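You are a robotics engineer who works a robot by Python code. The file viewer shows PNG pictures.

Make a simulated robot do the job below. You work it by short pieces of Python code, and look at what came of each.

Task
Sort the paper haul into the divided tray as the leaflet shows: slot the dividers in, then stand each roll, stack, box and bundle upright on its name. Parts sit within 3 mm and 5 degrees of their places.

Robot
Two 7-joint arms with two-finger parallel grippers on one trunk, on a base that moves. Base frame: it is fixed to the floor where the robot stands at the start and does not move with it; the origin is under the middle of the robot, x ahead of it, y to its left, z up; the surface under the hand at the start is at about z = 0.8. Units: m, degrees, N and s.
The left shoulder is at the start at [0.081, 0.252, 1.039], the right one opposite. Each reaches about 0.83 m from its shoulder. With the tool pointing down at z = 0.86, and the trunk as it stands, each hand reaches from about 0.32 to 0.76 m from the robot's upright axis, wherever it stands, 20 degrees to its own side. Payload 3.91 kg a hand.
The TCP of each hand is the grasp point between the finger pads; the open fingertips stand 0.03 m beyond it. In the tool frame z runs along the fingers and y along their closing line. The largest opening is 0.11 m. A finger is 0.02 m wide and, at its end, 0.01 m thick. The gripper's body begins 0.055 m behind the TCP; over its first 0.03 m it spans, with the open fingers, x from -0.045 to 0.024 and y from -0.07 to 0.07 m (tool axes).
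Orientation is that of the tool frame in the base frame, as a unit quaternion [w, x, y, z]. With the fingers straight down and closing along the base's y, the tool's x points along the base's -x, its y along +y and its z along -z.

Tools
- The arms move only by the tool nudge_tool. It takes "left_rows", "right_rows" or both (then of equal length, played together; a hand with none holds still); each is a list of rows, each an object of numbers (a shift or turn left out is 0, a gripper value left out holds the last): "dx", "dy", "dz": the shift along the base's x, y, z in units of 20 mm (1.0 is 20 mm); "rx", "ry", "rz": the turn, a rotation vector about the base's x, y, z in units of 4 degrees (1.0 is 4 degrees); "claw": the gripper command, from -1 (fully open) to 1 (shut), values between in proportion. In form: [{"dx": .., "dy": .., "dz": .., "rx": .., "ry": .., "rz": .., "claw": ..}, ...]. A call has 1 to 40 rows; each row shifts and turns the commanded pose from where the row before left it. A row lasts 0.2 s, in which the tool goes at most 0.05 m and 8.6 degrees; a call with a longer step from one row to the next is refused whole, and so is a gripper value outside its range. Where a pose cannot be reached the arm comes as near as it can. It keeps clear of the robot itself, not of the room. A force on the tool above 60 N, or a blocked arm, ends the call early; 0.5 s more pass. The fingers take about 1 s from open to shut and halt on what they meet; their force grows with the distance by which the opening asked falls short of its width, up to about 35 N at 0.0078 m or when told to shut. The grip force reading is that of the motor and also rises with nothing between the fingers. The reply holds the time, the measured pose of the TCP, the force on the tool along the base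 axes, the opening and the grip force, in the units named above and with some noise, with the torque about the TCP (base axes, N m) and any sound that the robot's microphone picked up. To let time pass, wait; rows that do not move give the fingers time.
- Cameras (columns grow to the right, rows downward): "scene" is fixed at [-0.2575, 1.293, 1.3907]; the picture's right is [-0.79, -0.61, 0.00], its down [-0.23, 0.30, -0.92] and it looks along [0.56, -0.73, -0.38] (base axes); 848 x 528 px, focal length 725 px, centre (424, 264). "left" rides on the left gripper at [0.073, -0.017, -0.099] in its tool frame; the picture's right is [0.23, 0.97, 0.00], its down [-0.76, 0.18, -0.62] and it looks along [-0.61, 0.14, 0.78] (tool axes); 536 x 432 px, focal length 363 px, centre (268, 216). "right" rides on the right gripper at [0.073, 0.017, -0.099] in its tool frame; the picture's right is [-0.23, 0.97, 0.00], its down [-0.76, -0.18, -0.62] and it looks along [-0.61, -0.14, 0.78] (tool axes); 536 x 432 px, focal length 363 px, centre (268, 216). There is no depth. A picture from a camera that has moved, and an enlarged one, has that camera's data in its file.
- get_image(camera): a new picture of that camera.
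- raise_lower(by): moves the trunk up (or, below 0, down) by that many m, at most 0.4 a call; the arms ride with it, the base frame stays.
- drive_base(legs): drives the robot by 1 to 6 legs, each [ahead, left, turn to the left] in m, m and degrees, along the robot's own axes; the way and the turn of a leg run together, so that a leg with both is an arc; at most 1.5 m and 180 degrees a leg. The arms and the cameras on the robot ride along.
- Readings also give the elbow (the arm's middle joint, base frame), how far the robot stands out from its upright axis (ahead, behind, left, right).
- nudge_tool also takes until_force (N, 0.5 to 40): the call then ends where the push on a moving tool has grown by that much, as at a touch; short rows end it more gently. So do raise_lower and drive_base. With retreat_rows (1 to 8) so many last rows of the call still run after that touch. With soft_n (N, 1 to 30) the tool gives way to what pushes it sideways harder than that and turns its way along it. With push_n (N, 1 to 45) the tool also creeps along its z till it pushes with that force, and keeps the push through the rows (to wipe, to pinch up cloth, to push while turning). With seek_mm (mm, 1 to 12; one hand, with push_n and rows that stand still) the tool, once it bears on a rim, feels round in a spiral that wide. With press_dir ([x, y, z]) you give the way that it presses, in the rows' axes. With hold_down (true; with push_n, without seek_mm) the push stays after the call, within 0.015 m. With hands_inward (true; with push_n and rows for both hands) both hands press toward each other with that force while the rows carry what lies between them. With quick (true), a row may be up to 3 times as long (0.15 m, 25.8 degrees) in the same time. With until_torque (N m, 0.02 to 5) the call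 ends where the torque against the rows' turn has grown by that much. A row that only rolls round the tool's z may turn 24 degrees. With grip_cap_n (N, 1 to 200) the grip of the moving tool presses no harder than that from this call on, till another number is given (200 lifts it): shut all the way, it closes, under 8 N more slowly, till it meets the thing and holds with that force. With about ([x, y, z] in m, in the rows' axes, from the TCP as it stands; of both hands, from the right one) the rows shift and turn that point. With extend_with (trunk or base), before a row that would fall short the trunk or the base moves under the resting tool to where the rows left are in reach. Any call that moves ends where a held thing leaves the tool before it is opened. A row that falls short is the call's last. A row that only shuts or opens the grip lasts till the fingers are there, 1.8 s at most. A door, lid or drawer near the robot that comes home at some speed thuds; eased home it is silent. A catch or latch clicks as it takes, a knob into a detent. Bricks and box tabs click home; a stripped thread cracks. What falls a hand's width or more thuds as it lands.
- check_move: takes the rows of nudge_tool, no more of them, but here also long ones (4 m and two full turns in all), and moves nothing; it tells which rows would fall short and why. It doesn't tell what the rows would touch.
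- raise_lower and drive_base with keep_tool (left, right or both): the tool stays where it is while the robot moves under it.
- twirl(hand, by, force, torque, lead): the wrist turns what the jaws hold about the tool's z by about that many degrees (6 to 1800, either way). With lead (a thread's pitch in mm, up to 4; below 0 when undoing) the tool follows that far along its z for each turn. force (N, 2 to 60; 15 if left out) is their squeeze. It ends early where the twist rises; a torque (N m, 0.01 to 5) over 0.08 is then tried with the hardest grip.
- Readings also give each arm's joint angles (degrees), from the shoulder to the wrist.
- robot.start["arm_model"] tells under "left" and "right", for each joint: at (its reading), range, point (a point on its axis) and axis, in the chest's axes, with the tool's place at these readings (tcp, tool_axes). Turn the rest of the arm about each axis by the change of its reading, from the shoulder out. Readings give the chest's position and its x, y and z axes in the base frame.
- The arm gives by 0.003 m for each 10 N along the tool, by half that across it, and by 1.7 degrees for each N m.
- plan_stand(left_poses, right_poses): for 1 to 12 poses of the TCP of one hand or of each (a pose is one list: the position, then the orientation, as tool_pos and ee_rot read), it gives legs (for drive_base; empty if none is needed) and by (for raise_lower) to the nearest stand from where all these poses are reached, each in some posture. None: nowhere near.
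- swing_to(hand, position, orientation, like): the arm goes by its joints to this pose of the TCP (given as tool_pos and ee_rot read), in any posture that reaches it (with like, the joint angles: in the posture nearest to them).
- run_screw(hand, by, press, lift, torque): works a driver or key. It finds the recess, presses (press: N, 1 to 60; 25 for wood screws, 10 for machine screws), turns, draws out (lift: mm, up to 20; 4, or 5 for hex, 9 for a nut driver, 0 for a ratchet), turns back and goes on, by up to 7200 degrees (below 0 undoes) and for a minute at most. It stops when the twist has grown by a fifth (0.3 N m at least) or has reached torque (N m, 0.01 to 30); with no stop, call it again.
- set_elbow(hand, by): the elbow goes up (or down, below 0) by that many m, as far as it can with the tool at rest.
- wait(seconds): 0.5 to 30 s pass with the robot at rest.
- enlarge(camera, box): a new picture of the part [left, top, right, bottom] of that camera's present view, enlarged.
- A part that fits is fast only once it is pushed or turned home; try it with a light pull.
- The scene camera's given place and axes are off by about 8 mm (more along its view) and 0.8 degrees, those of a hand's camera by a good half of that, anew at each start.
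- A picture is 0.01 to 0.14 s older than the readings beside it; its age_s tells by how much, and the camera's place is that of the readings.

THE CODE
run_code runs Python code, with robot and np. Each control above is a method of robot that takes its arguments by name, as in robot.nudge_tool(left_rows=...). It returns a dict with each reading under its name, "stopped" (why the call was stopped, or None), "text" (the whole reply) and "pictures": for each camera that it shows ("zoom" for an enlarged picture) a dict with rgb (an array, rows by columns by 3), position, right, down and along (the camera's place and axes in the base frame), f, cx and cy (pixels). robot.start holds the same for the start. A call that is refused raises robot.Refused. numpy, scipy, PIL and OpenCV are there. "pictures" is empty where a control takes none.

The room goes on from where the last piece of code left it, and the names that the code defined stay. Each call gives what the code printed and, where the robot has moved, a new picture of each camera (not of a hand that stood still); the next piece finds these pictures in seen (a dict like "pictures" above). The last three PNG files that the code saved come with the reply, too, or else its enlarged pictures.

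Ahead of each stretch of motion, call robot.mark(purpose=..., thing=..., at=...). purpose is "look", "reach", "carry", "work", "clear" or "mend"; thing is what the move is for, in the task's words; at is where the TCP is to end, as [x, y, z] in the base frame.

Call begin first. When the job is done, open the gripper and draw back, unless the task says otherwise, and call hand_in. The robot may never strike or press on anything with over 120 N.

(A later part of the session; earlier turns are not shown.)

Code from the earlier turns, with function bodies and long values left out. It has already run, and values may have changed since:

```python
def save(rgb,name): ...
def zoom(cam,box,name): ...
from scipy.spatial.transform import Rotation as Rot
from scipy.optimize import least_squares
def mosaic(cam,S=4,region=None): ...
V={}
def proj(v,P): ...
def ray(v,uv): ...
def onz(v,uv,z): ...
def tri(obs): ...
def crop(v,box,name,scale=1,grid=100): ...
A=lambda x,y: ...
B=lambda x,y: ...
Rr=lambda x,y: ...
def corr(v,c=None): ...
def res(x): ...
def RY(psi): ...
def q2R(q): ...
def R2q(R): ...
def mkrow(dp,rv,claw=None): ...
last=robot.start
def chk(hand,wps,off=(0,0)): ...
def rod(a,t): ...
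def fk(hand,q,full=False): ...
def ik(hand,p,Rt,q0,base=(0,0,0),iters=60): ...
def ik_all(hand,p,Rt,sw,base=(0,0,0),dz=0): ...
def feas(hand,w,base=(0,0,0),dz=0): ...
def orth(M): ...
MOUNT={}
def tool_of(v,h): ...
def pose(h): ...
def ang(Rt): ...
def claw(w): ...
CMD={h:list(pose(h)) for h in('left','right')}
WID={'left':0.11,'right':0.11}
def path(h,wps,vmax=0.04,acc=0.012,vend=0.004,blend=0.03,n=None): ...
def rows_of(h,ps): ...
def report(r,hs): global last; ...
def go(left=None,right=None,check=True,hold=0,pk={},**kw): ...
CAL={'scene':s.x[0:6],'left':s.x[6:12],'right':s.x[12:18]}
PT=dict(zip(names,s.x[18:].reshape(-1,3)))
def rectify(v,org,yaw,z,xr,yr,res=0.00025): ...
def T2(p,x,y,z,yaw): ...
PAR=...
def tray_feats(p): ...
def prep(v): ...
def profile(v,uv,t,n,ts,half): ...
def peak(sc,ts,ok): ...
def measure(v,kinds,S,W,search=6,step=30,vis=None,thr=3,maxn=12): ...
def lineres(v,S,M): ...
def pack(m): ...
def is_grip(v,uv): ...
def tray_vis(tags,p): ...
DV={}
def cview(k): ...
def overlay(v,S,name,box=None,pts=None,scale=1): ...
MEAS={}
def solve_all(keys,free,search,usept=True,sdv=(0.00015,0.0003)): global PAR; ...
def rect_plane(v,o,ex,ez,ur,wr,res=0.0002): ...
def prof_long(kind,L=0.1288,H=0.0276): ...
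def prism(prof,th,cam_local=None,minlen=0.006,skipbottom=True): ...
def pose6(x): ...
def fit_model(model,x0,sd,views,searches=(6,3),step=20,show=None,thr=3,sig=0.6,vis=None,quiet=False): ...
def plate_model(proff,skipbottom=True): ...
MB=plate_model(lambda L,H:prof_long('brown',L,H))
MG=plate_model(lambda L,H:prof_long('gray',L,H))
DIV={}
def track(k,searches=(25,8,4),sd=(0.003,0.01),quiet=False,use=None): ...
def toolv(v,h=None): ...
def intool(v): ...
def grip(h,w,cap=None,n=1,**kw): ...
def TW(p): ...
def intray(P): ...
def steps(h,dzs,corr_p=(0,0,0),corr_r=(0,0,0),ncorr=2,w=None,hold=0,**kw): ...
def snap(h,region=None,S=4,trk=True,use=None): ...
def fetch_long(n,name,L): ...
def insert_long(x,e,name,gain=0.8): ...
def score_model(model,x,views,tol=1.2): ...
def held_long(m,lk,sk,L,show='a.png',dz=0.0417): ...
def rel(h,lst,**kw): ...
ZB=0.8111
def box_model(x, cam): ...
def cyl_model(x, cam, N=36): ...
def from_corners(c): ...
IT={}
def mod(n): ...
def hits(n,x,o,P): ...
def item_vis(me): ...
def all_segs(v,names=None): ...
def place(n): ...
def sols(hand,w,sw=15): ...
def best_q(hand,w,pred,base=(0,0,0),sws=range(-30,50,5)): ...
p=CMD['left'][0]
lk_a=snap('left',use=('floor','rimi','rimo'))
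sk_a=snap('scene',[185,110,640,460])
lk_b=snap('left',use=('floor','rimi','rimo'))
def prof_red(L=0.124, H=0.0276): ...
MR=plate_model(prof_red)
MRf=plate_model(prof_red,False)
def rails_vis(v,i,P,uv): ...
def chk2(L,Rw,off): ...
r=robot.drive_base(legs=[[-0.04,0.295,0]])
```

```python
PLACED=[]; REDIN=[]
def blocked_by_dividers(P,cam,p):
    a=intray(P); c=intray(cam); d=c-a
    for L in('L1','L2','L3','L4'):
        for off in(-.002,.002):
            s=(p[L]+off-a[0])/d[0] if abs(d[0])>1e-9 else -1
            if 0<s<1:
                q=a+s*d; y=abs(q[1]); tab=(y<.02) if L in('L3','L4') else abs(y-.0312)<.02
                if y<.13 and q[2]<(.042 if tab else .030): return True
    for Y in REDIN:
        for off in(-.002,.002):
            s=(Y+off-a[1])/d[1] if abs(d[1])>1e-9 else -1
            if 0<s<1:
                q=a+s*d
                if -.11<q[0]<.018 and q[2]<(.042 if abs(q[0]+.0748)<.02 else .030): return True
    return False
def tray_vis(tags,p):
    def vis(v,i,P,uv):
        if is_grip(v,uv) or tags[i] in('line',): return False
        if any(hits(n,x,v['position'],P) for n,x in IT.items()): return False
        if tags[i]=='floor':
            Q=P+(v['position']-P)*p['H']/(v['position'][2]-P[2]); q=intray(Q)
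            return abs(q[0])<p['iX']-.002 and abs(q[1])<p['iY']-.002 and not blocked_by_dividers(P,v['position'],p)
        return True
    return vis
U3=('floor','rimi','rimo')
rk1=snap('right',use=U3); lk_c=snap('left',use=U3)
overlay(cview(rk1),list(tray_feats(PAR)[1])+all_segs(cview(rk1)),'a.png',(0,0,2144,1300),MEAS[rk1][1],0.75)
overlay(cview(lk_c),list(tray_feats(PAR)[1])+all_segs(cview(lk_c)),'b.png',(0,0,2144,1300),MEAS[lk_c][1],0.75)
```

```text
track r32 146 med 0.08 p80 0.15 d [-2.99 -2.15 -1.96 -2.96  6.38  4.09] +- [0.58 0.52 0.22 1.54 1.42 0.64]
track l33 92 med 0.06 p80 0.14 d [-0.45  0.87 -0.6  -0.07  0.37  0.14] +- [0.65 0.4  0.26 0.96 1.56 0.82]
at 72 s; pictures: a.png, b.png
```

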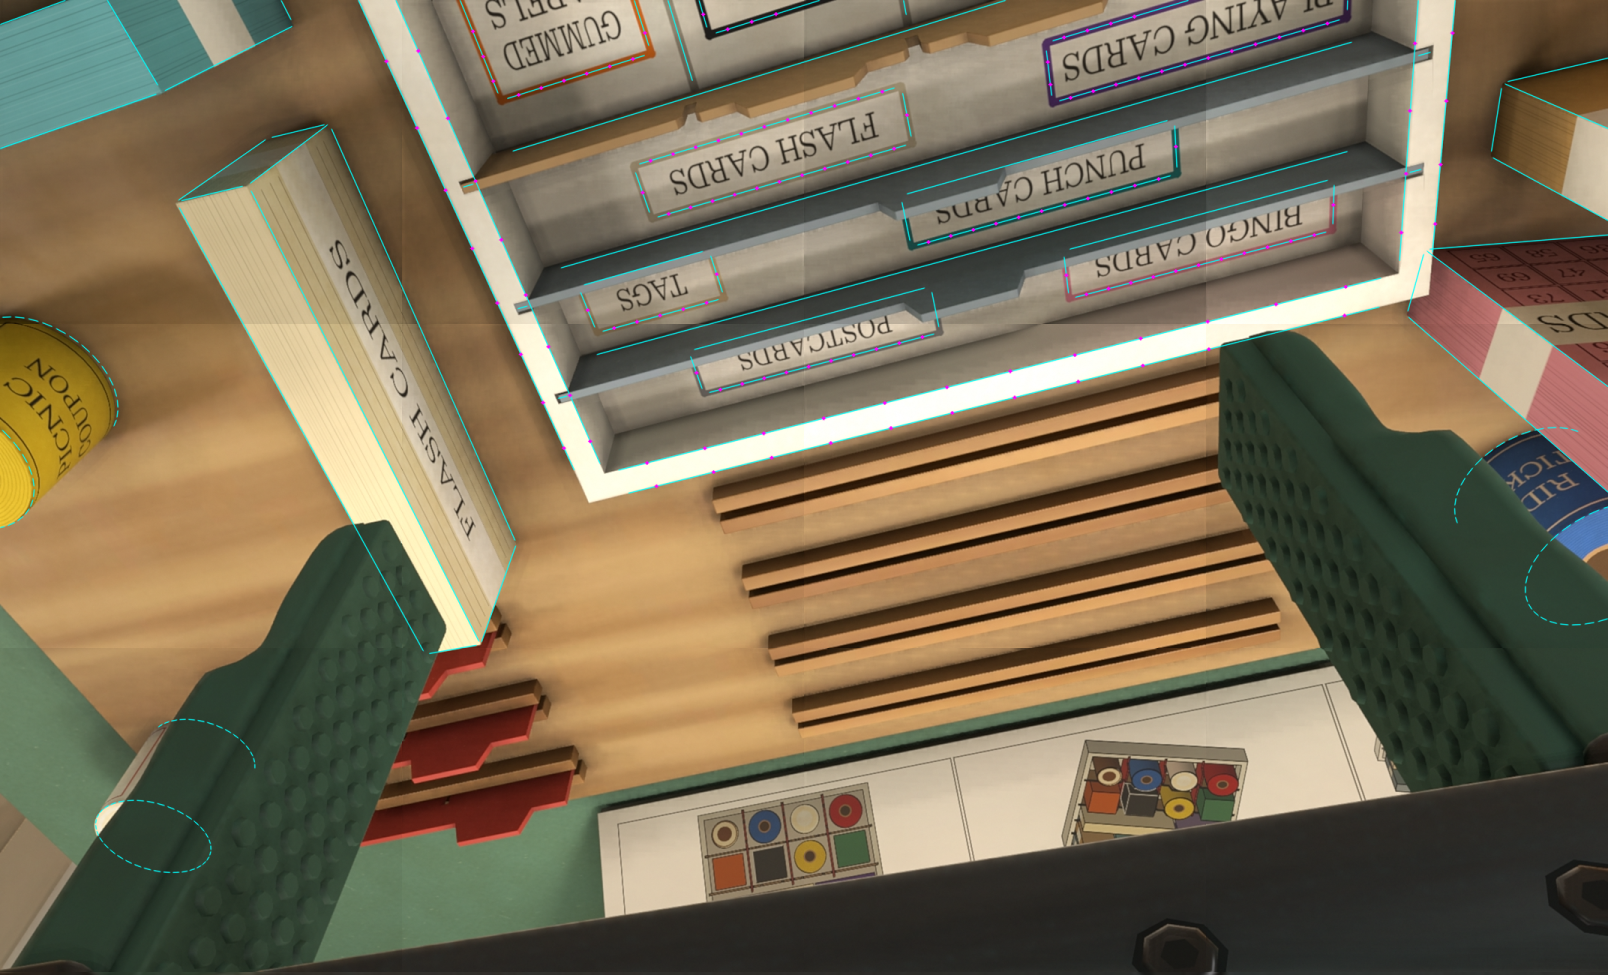

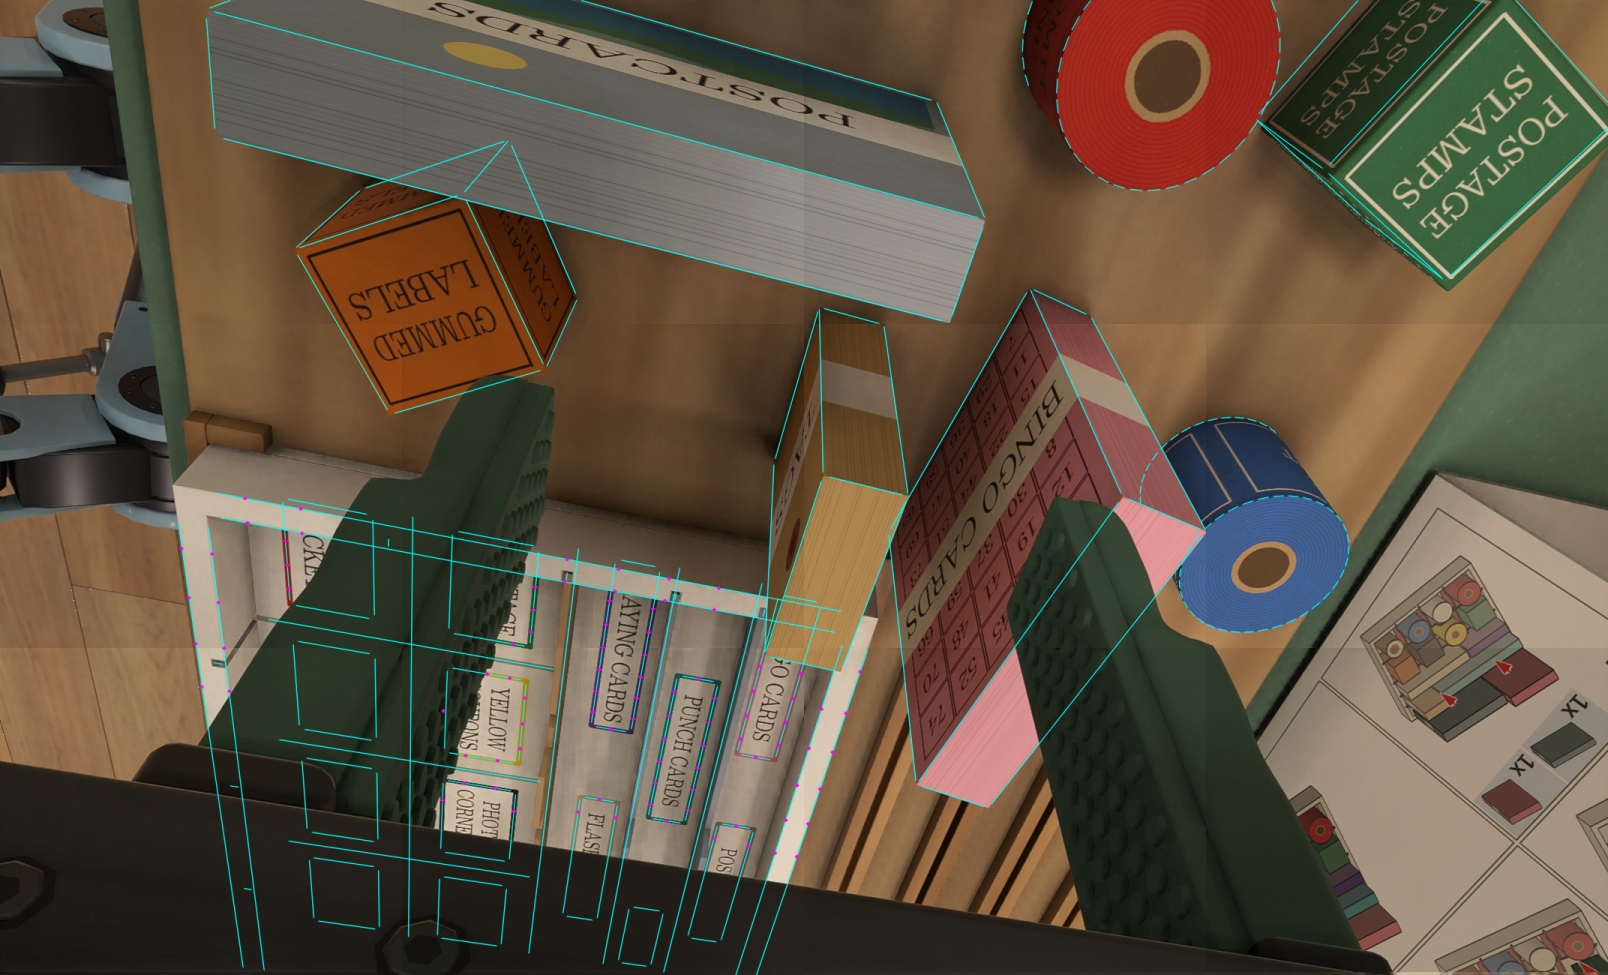

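```python
vt=intool(cview('l1')); FL=np.array([onz(vt,uv,0.029) for uv in[(503,465),(503,645),(1606,706),(1527,852)]]); print(FL,FL.mean(0))
FC=FL-FL.mean(0)*[1,1,0]; hx=np.abs(FC[:,0]).mean(); hy=np.abs(FC[:,1]).mean(); print(hx,hy)
FR_uv=np.array([(1627,461),(1627,641),(519,695),(593,843)]); FR_p=np.array([(hx,hy,.029),(-hx,hy,.029),(hx,-hy,.029),(-hx,-hy,.029)])
def true_cam(k): q=cview(k); return q['position'],np.stack([q['right'],q['down'],q['along']],1)
def set_dv(k,pos,Rm):
    b=corr(V[k]); Rb=np.stack([b['right'],b['down'],b['along']],1); DV[k]=np.r_[Rb.T@(pos-b['position']),Rot.from_matrix(Rb.T@Rm).as_rotvec()]
def handeye(h,keys,fuv,fp):
    allk=[k for k in V if V[k]['cam']==h]; TC={k:true_cam(k) for k in allk}
    mv=dict(position=MOUNT[h][0],right=MOUNT[h][1][:,0],down=MOUNT[h][1][:,1],along=MOUNT[h][1][:,2],f=V[keys[0]]['f'],cx=V[keys[0]]['cx'],cy=V[keys[0]]['cy'])
    def f(c):
        r=[((proj(corr(mv,c),fp)-fuv)/3).ravel(),c/np.repeat([.003,.007],3)]
        for k in keys:
            b=corr(V[k],c); Rb=np.stack([b['right'],b['down'],b['along']],1)
            r+= [(TC[k][0]-b['position'])/.0009,Rot.from_matrix(Rb.T@TC[k][1]).as_rotvec()/.0015]
        return np.concatenate(r)
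    s=least_squares(f,CAL[h],x_scale=1e-3); CAL[h]=s.x; print(h,s.x*1000,'finger px',(s.fun[:len(fuv)*2]*3).round(1))
    for k in allk: set_dv(k,*TC[k])
    print({k:(DV[k]*1000).round(2).tolist() for k in keys+(['r0'] if h=='right' else [])})
handeye('right',[rk1],FR_uv,FR_p)
crop(V[rk1],[1540,400,1800,700],'a.png',3,20); crop(V[rk1],[420,640,680,900],'b.png',3,20)
```

```text
[[ 0.0098 -0.0563  0.029 ]
 [-0.0098 -0.0564  0.029 ]
 [ 0.0096  0.0555  0.029 ]
 [-0.0101  0.0556  0.029 ]] [-0.0001 -0.0004  0.029 ]
0.009829814334063658 0.05594175521479229
right [-0.7942 -1.4827 -1.6067 -1.7746  9.9734  2.0911] finger px [ 0.1 -0.2 -1.8  0.2 -2.6  1.1  4.1 -0.6]
{'r32': [0.43, -0.56, -1.04, 0.09, 0.6, 0.34], 'r0': [3.51, 1.57, 0.92, 3.07, -5.7, -3.78]}
at 72 s; pictures: a.png, b.png
```

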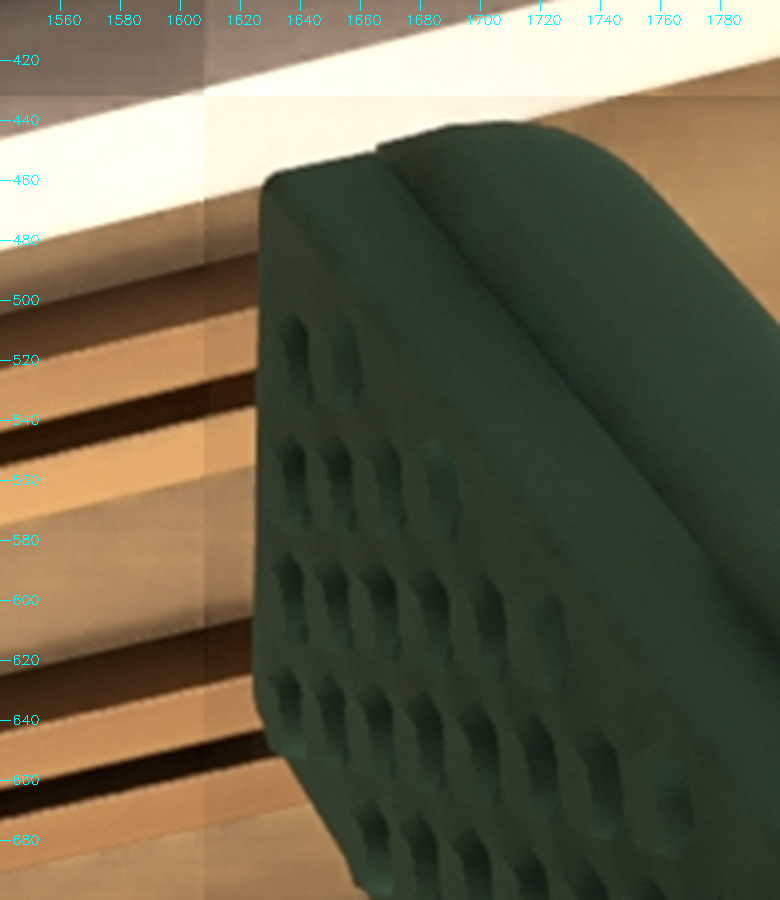

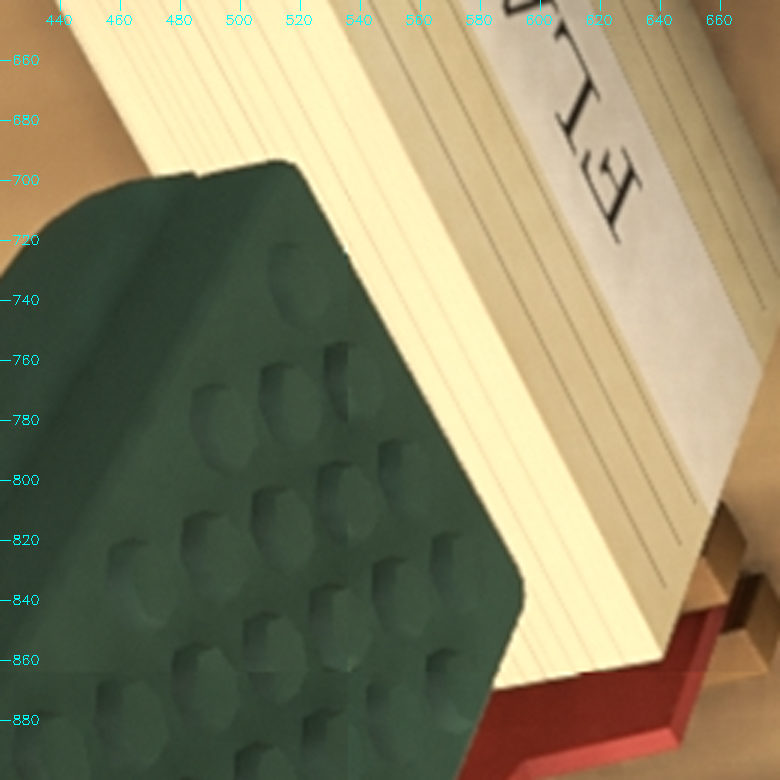

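```python
DV['r0']=np.zeros(6)
for n in('rd1','rd2','rd3'):
    DIV[n][3]=182.35; DIV[n][7]=0.1243
GY=-0.018
def red_grip(n): Rm,t=pose6(DIV[n]); return t+Rm@[0,GY,0.043]
g=red_grip('rd1'); print(g)
robot.mark(purpose='reach',thing='first red divider',at=g.tolist())
r=go(right=[(g[0],g[1],0.96,-87.65,0.016),(g[0],g[1],0.892)],pk=dict(blend=0.04))
rk=snap('right',trk=False); v=cview(rk); p,Rt=toolv(v)
for n in('rd1','rd2','rd3'):
    DIV[n+'_r']=fit_model(MR,DIV[n],[.002,.002,.001,.3,.2,.1,0,0,0],[v],searches=(12,6,3),vis=rails_vis)
overlay(v,[s for n in('rd1','rd2','rd3') for s in MR(DIV[n+'_r'],v['position']).values()]+all_segs(v),'a.png',(0,0,2144,1300),None,0.75)
print(p,ang(Rt))
```

```text
[0.5771 0.0837 0.8535]
t=75.5 right cam-tool [0.5777 0.0826 0.8926] [ -0.05   0.08 -87.48] | read [0.5781, 0.0823, 0.891] [  0.     0.   -87.41] | cmd [0.5771 0.0837 0.892 ] [  0.     0.   -87.65]
   F [-0.7, -0.9, -0.7] T [-0.03, -0.03, -0.02] w 0.0158 g 0.0 q [133.9, 32.7, -99.0, 76.7, -80.9, 88.7, -49.3] stop=None
   >> right joints allow a turn about the tool's z of : [220.0, -120.0]
fit [0.57825, 0.06636, 0.81162, 182.26417, -0.14688, -0.01409, 0.0025, 0.1243, 0.0276] 
  +- [7e-05, 0.00019, 0.00055, 0.02026, 0.07893, 0.09917, 0.0, 0.0, 0.0] [(73, 0.07)]
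fit [0.61835, 0.06817, 0.81234, 182.28111, -0.13273, -0.02621, 0.0025, 0.1243, 0.0276] 
  +- [6e-05, 0.00014, 0.00032, 0.01908, 0.07433, 0.09311, 0.0, 0.0, 0.0] [(91, 0.23)]
fit [0.6562, 0.06922, 0.81138, 182.26964, -0.24316, -0.01204, 0.0025, 0.1243, 0.0276] 
  +- [0.00029, 0.00027, 0.00078, 0.04522, 0.13845, 0.09854, 0.0, 0.0, 0.0] [(44, 0.05)]
[0.5777 0.0826 0.8926] [ -0.0531   0.0799 -87.4777]
at 75 s; pictures: scene, right, a.png
```

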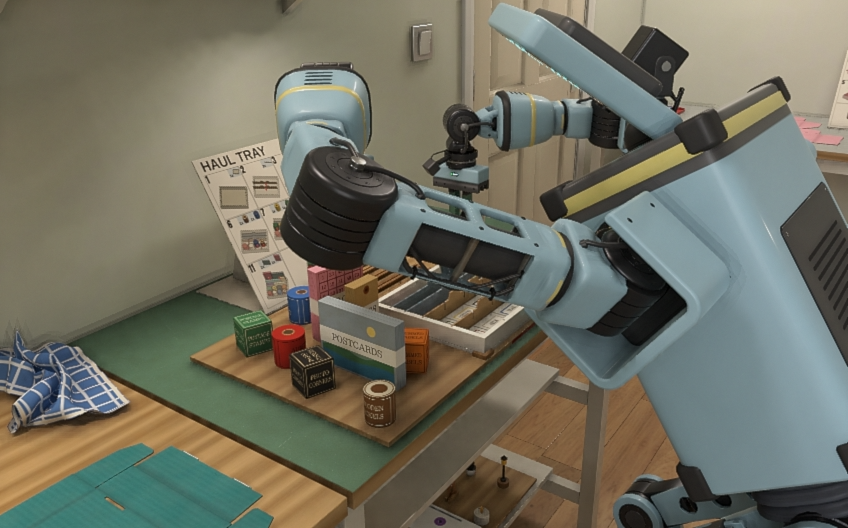

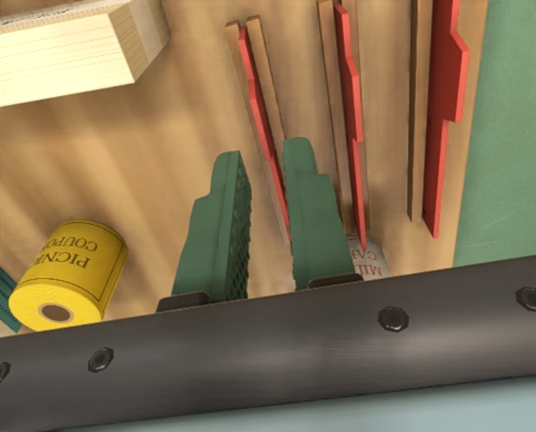

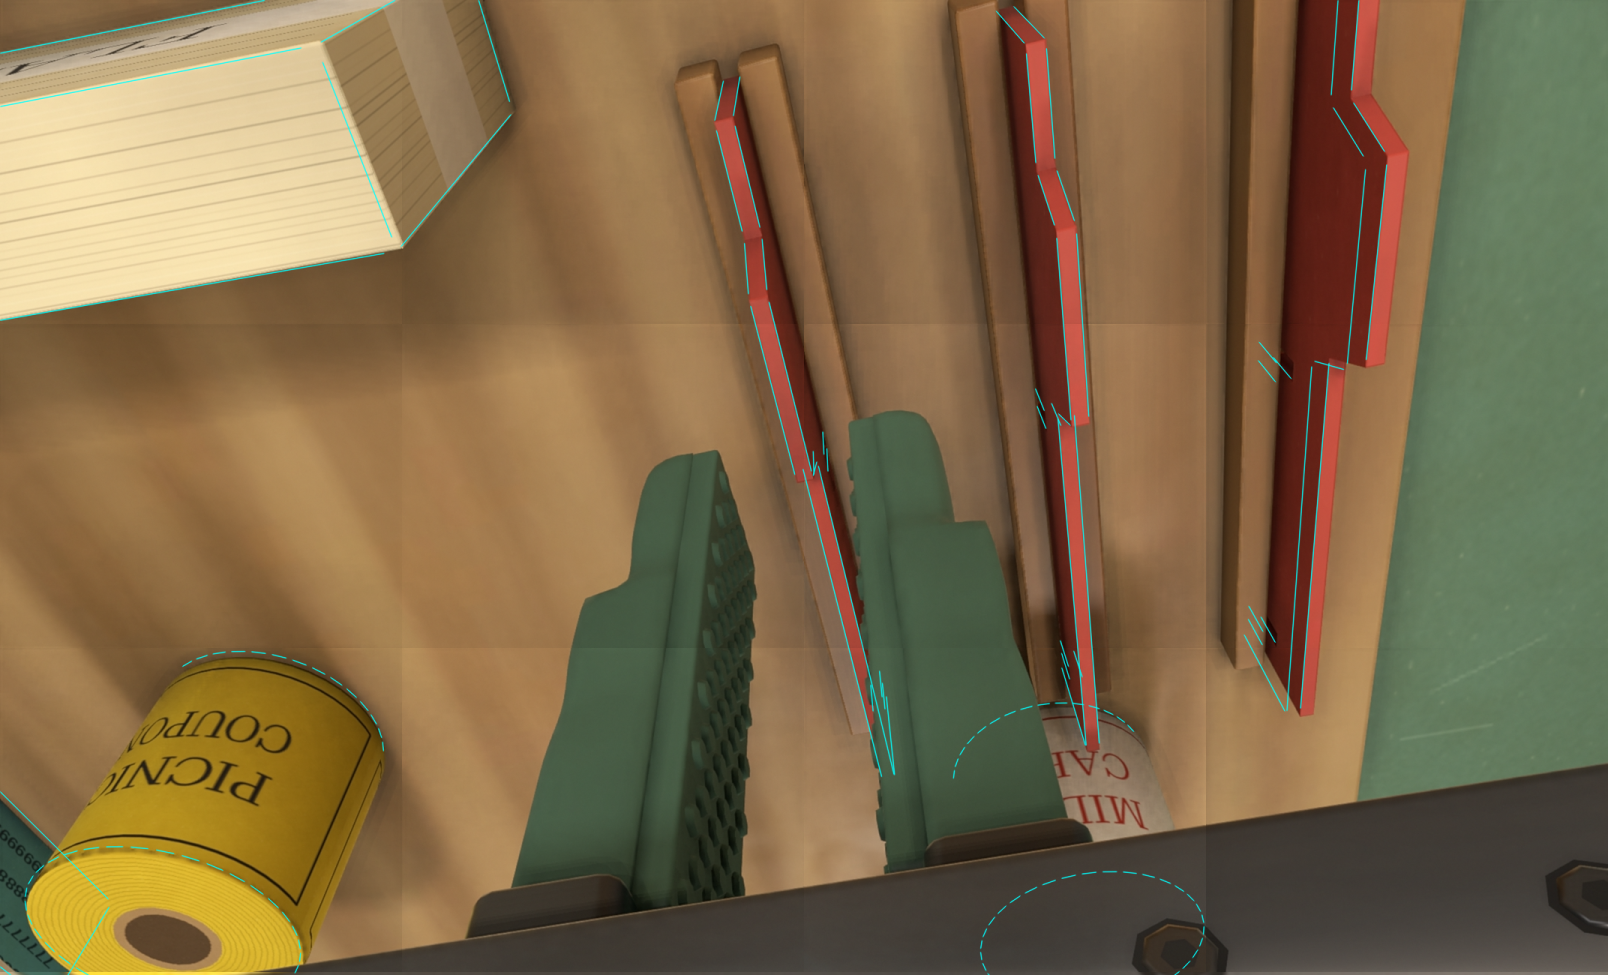

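```python
def carry_red(Y,name,off=(0,0)):
    g=CMD['right'][0]; t=TW([PAR['L1']+GY,Y,PAR['H']+0.003+0.043])+[off[0],off[1],0]
    robot.mark(purpose='carry',thing=name,at=[float(t[0]),float(t[1]),0.86])
    go(right=[(g[0],g[1],0.945),(t[0],t[1],0.945,PAR['tyaw']),(t[0],t[1],t[2])],pk=dict(blend=0.028,vmax=0.04,acc=0.008,vend=0.003))
r=go(right=[(0.5770,0.0846,0.8541,-87.7,0.012)],pk=dict(vmax=0.015,acc=0.008,vend=0.003))
r=grip('right',0); assert 0.0008<r['right_width']<0.003
carry_red(PAR['cY'],'first red divider')
rk2=snap('right',use=('floor','rimi','rimo','slot')); sk=snap('scene')
overlay(cview(rk2),tray_feats(PAR)[1],'a.png',(0,0,2144,1300),MEAS[rk2][1],0.75)
crop(V[sk],[1480,950,2280,1450],'b.png',1.7,0)
```

```text
t=76.7 right cam-tool [0.5777 0.0836 0.8544] [  0.04  -0.19 -87.85] | read [0.5774, 0.0828, 0.8558] [  0.     0.   -87.89] | cmd [0.577  0.0846 0.8541] [  0.    0.  -87.7]
   F [-1.0, -0.5, 1.0] T [-0.02, 0.03, 0.02] w 0.013 g 0.0 q [130.5, 32.7, -99.8, 77.1, -83.0, 85.3, -48.4] stop=None
   >> right joints allow a turn about the tool's z of : [220.0, -120.0]
t=77.3 right cam-tool [0.5776 0.0837 0.8545] [  0.04  -0.17 -87.8 ] | read [0.5773, 0.0829, 0.8558] [  0.     0.   -87.89] | cmd [0.577  0.0846 0.8541] [  0.    0.  -87.7]
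   F [-0.9, 0.8, 0.7] T [0.0, 0.0, 0.02] w 0.0018 g 34.9 q [130.5, 32.7, -99.8, 77.1, -83.0, 85.3, -48.5] stop=None
   >> right joints allow a turn about the tool's z of : [220.0, -120.0]
t=81.8 right cam-tool [0.3268 0.3798 0.8911] [ 0.03 -0.07  2.41] | read [0.3279, 0.3781, 0.8909] [-0.11 -0.12  2.41] | cmd [0.326  0.3811 0.8909] [0.   0.   2.36]
   F [-0.2, 0.2, -0.1] T [-0.01, 0.03, -0.01] w 0.0018 g 34.9 q [133.2, 0.7, -90.8, 104.5, -81.0, 87.0, -78.9] stop=None
   >> right joints allow a turn about the tool's z of : [260.0, -90.0]
track r35 175 med 0.22 p80 0.35 d [ 0.45 -0.12  0.27  0.49  1.23 -0.05] +- [0.08 0.09 0.04 0.45 0.37 0.21]
at 82 s; pictures: scene, right, a.png, b.png
```

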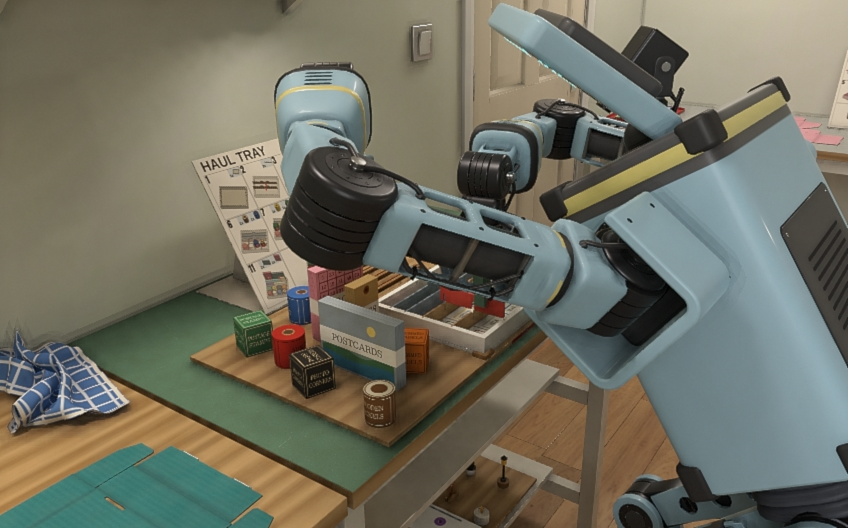

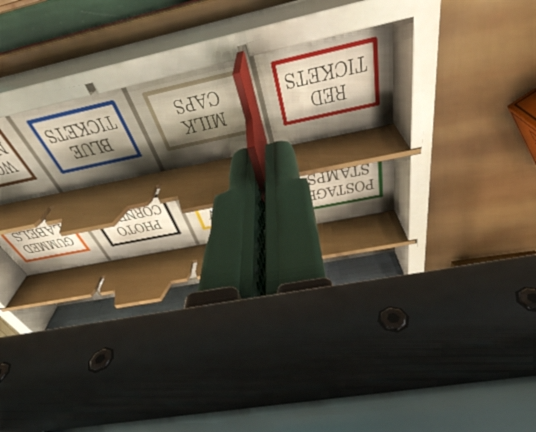

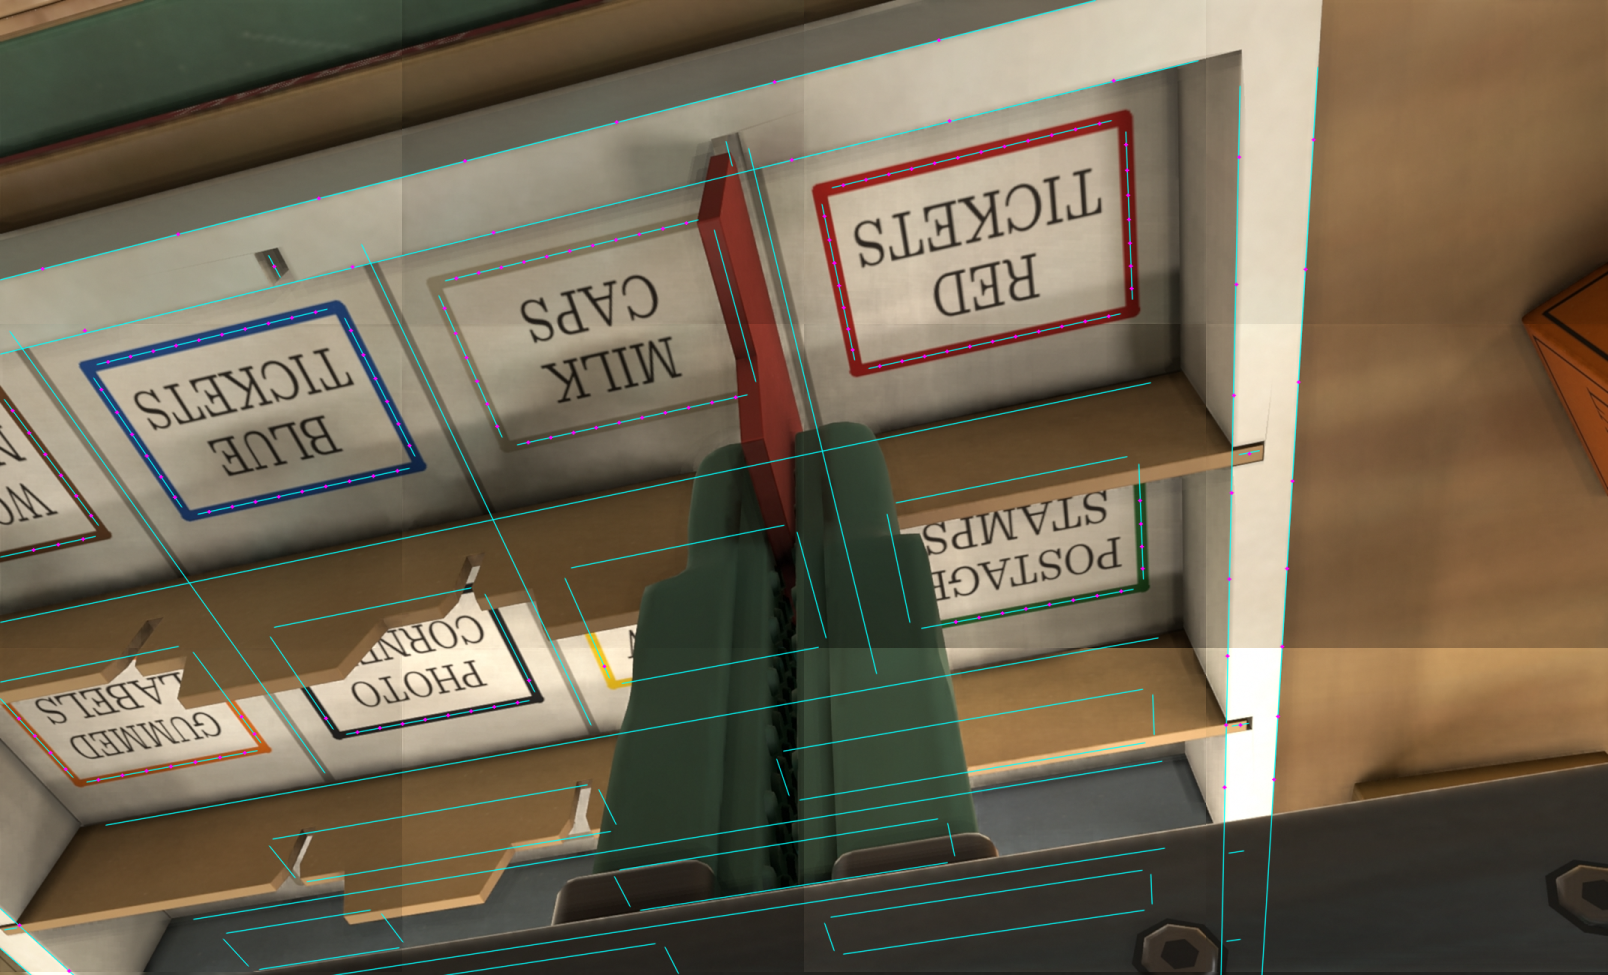

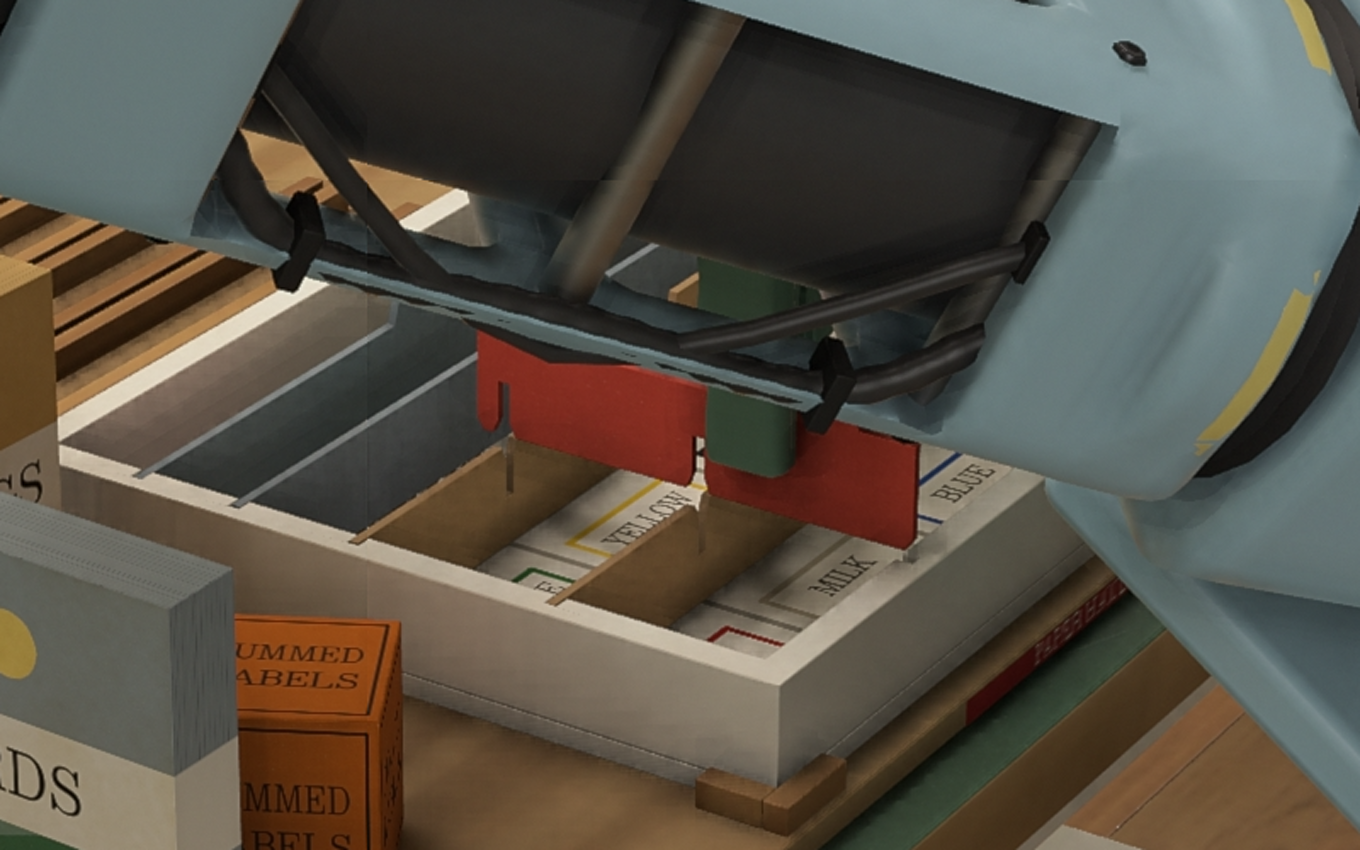

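```python
def held_red(rk,sk,Y,show='a.png',usescene=True):
    v=cview(rk); p,Rt=toolv(v); a=ang(Rt); vs=[v]+([cview(sk)] if usescene else []); best=[]
    def vis(v,i,P,uv):
        if v['cam']!='scene': return not is_grip(v,uv)
        c=v['rgb'][int(uv[1])-6:int(uv[1])+7,int(uv[0])-6:int(uv[0])+7].reshape(-1,3).astype(int)
        return np.mean((c[:,0]>2*c[:,1])&(c[:,0]>60))>0.15 and P[2]<p[2]-0.024
    sd=[.001,.001,.001,.25,.3,.3,0,0,0]
    for dx,dy in((0,0),(.0008,0),(-.0008,0),(0,.0006),(0,-.0006)):
        c=p+Rt@[GY+dx,dy,0.043]
        x=fit_model(MRf,[*c,a[2]-90,0,0,0.0025,0.1243,0.0276],sd,vs,searches=(6,4,2),quiet=True,vis=vis)
        sc=score_model(MRf,x,vs); best.append((sum(sc),x))
    best.sort(key=lambda b:-b[0]); print([(round(b[0],1),round(b[1][3],2)) for b in best])
    x=fit_model(MRf,best[0][1],sd,vs,searches=(2,),show=show,vis=vis)
    Rm,t=pose6(x); e=[intray(t+Rm@[0,s,0])-[PAR['L1']+s,Y,PAR['H']] for s in(-0.058,0,0.05705)]
    print('off mm front',(e[0]*1000).round(2),'mid',(e[1]*1000).round(2),'back',(e[2]*1000).round(2),'dyaw',round(x[3]+90-PAR['tyaw'],3),'in tool',(Rt.T@(t-p)*1000).round(2),'tool',p,a.round(2),'rel yaw',round(x[3]-a[2]+90,2))
    return x,e
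x,e=held_red(rk2,sk,PAR['cY'])
```

```text
[(81.3, np.float64(-87.69)), (81.3, np.float64(-87.68)), (81.3, np.float64(-87.68)), (81.3, np.float64(-87.68)), (81.3, np.float64(-87.68))]
fit [0.34415, 0.38133, 0.84752, -87.6817, 0.01905, 0.07419, 0.0025, 0.1243, 0.0276] 
  +- [8e-05, 4e-05, 0.0001, 0.04232, 0.02778, 0.11817, 0.0, 0.0, 0.0] [(63, 0.17), (16, 0.14)]
off mm front [ 0.16 -0.47  2.55] mid [ 0.16 -0.51  2.62] back [ 0.16 -0.55  2.7 ] dyaw -0.037 in tool [-17.21   0.08  43.26] tool [0.3269 0.3804 0.8908] [ 0.09 -0.05  2.46] rel yaw -0.14
at 82 s; pictures: a.png
```

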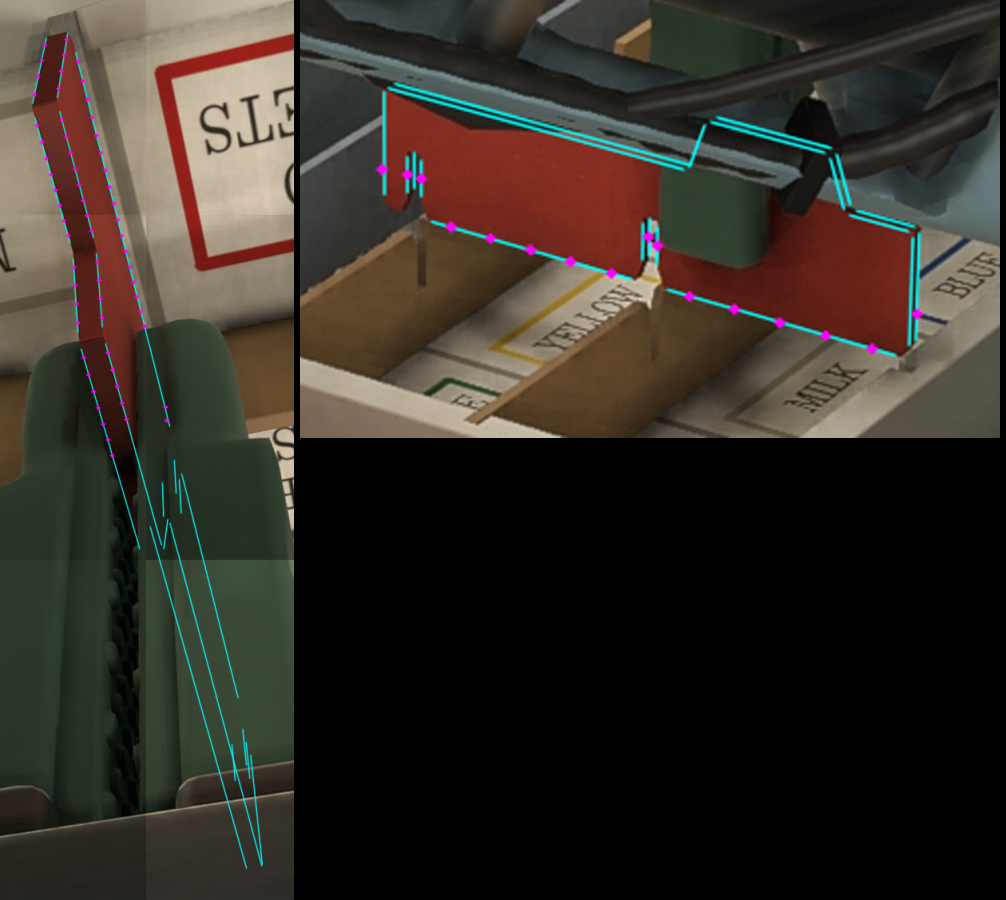

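```python
def insert_red(x,e,name,gy=1.0):
    cp=T2([-e[1][0],-(e[0][1]*0.8+e[2][1]*0.2)*gy,0],0,0,0,PAR['tyaw']); dy=-(x[3]+90-PAR['tyaw']); dy=dy*0.6 if abs(dy)>0.25 else 0
    z0=last['right_tool_pos'][2]; h=e[0][2]
    robot.mark(purpose='work',thing='slot the '+name+' in',at=[float(CMD['right'][0][0]),float(CMD['right'][0][1]),0.86])
    dz=[-(h-0.0012)*.6,-(h-0.0012)*.4,-.0006,-.001,-.001,-.0015,-.002,-.003,-.004,-.005,-.005,-.003,-.002,-.0015,-.001]
    r=steps('right',dz,cp,(0,0,dy),hold=1,until_force=5)
    print('went down',z0-r['right_tool_pos'][2],'of',e[1][2]+PAR['H']); return r
r=insert_red(x,e,'first red divider')
```

```text
t=85.4 right cam-tool [0.3254 0.3804 0.8607] [ 0.08 -0.04  2.38] | read [0.3269, 0.3805, 0.8609] [-0.11 -0.    2.41] | cmd [0.3258 0.3816 0.8589] [0.   0.   2.36]
   F [-0.9, -0.3, 0.0] T [0.0, 0.02, 0.0] w 0.0018 g 35.1 q [130.5, 0.4, -93.6, 105.0, -84.4, 84.8, -78.3] stop=stopped in row 15 (right hand): the force on the tool changed by as much as was asked; the commanded pose now lies on the row's line, as far along as the tool got
   >> right joints allow a turn about the tool's z of : [260.0, -90.0]
   >> stopped in row 15 (right hand) : the force on the tool changed by as much as was asked; the commanded pose now lies on the row's line, as far along as the tool got
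went down 0.030000000000000027 of 0.030402046156507767
at 85 s; pictures: scene, right
```

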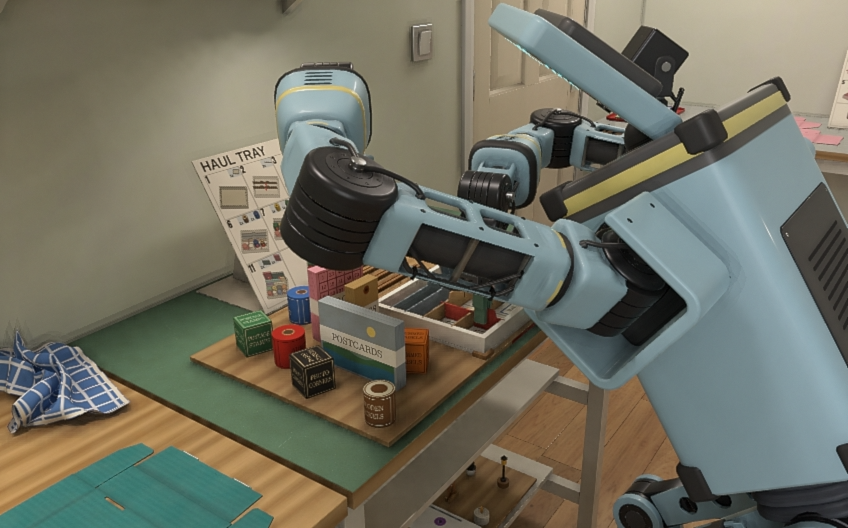

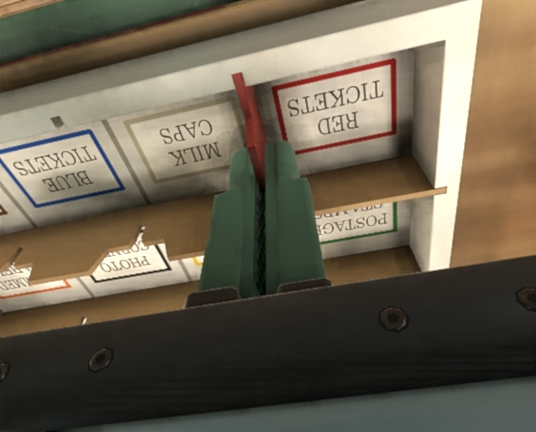

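```python
def steps(h,dzs,corr_p=(0,0,0),corr_r=(0,0,0),ncorr=2,w=None,hold=0,**kw):
    p,Rt=CMD[h]; ps=[]; z=0
    for i,dz in enumerate(dzs):
        z+=dz; f=min(1,(i+1)/ncorr)
        ps.append((p+f*np.array(corr_p)+[0,0,z],Rot.from_rotvec(f*np.radians(corr_r)).as_matrix()@Rt,WID[h] if w is None else w))
    ps+=[ps[-1]]*hold
    r=robot.nudge_tool(**{h+'_rows':rows_of(h,ps)},**kw); CMD[h]=[ps[-1][0].copy(),ps[-1][1]]; WID[h]=ps[-1][2]; report(r,[h])
    if r['stopped']: CMD[h][0][2]=(r[h+'_tool_pos'][2]+pose(h)[0][2])/2
    return r
CMD['right']=[np.array([0.3258,0.3816,0.8608]),RY(PAR['tyaw'])]
def fetch_red(i,name,Y):
    p=CMD['right'][0]; g=np.array([0.5770,0.0846,0.8541])+i*np.array([0.04,0.00165,0])
    robot.mark(purpose='reach',thing=name,at=g.tolist())
    go(right=[(p[0],p[1],0.935),(g[0],g[1],0.935,-87.65,0.015),(*g,)],pk=dict(blend=0.03,vmax=0.04,acc=0.009,vend=0.003))
    r=grip('right',0); assert 0.0008<r['right_width']<0.003
    carry_red(Y,name,(-0.0001,0.0004))
REDIN.append(PAR['cY'])
robot.mark(purpose='clear',thing='first red divider',at=[0.326,0.382,0.935])
r=grip('right',0.012)
fetch_red(1,'second red divider',0)
rk=snap('right',use=('floor','rimi','rimo','slot')); sk=snap('scene')
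x,e=held_red(rk,sk,0)
```

```text
t=86.0 right cam-tool [0.3254 0.3804 0.8607] [ 0.08 -0.04  2.38] | read [0.3269, 0.3805, 0.8609] [-0.11 -0.    2.41] | cmd [0.3258 0.3816 0.8608] [0.   0.   2.36]
   F [-0.6, -0.5, 0.8] T [-0.01, 0.0, 0.02] w 0.0116 g 0.1 q [130.5, 0.4, -93.6, 105.0, -84.4, 84.8, -78.3] stop=None
   >> right joints allow a turn about the tool's z of : [260.0, -90.0]
t=90.4 right cam-tool [0.6166 0.0869 0.8548] [ -0.21  -0.08 -87.48] | read [0.6154, 0.0858, 0.8529] [ -0.16  -0.   -87.57] | cmd [0.617  0.0862 0.8541] [  0.     0.   -87.65]
   F [0.0, 0.4, 0.2] T [-0.01, 0.0, -0.02] w 0.0147 g 0.1 q [127.6, 26.1, -96.8, 62.9, -84.7, 87.2, -56.0] stop=None
   >> right joints allow a turn about the tool's z of : [230.0, -110.0]
t=91.0 right cam-tool [0.6165 0.0869 0.8549] [ -0.21  -0.09 -87.49] | read [0.6154, 0.0858, 0.8529] [ -0.24  -0.09 -87.57] | cmd [0.617  0.0862 0.8541] [  0.     0.   -87.65]
   F [-0.3, 0.6, 0.4] T [0.01, 0.0, 0.04] w 0.0016 g 35.2 q [127.6, 26.1, -96.8, 63.0, -84.7, 87.2, -56.0] stop=None
   >> right joints allow a turn about the tool's z of : [230.0, -110.0]
t=95.5 right cam-tool [0.3276 0.3191 0.8905] [-0.01  0.07  2.5 ] | read [0.3277, 0.3192, 0.8907] [0.   0.   2.29] | cmd [0.3285 0.319  0.8909] [0.   0.   2.36]
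   F [0.2, -0.3, -0.7] T [0.03, 0.0, -0.02] w 0.0016 g 35.2 q [133.0, 11.1, -90.5, 114.4, -81.2, 87.5, -79.2] stop=None
   >> right joints allow a turn about the tool's z of : [270.0, -90.0]
track r37 197 med 0.17 p80 0.25 d [ 0.86  0.31  0.61 -0.12  0.68  1.67] +- [0.08 0.08 0.02 0.41 0.32 0.15]
[(60.0, np.float64(-87.65)), (59.9, np.float64(-87.65)), (59.8, np.float64(-87.64)), (59.2, np.float64(-87.67)), (39.0, np.float64(-87.69))]
fit [0.34634, 0.32085, 0.84803, -87.68508, 0.01402, -0.32872, 0.0025, 0.1243, 0.0276] 
  +- [0.00013, 6e-05, 0.00049, 0.05478, 0.0397, 0.22243, 0.0, 0.0, 0.0] [(56, 0.11), (0, 0)]
off mm front [-0.14  1.53  3.47] mid [-0.14  1.49  3.14] back [-0.14  1.45  2.81] dyaw -0.04 in tool [-18.05   0.12  42.2 ] tool [0.3283 0.3199 0.8902] [0.08 0.05 2.45] rel yaw -0.13
at 95 s; pictures: scene, right, a.png
```

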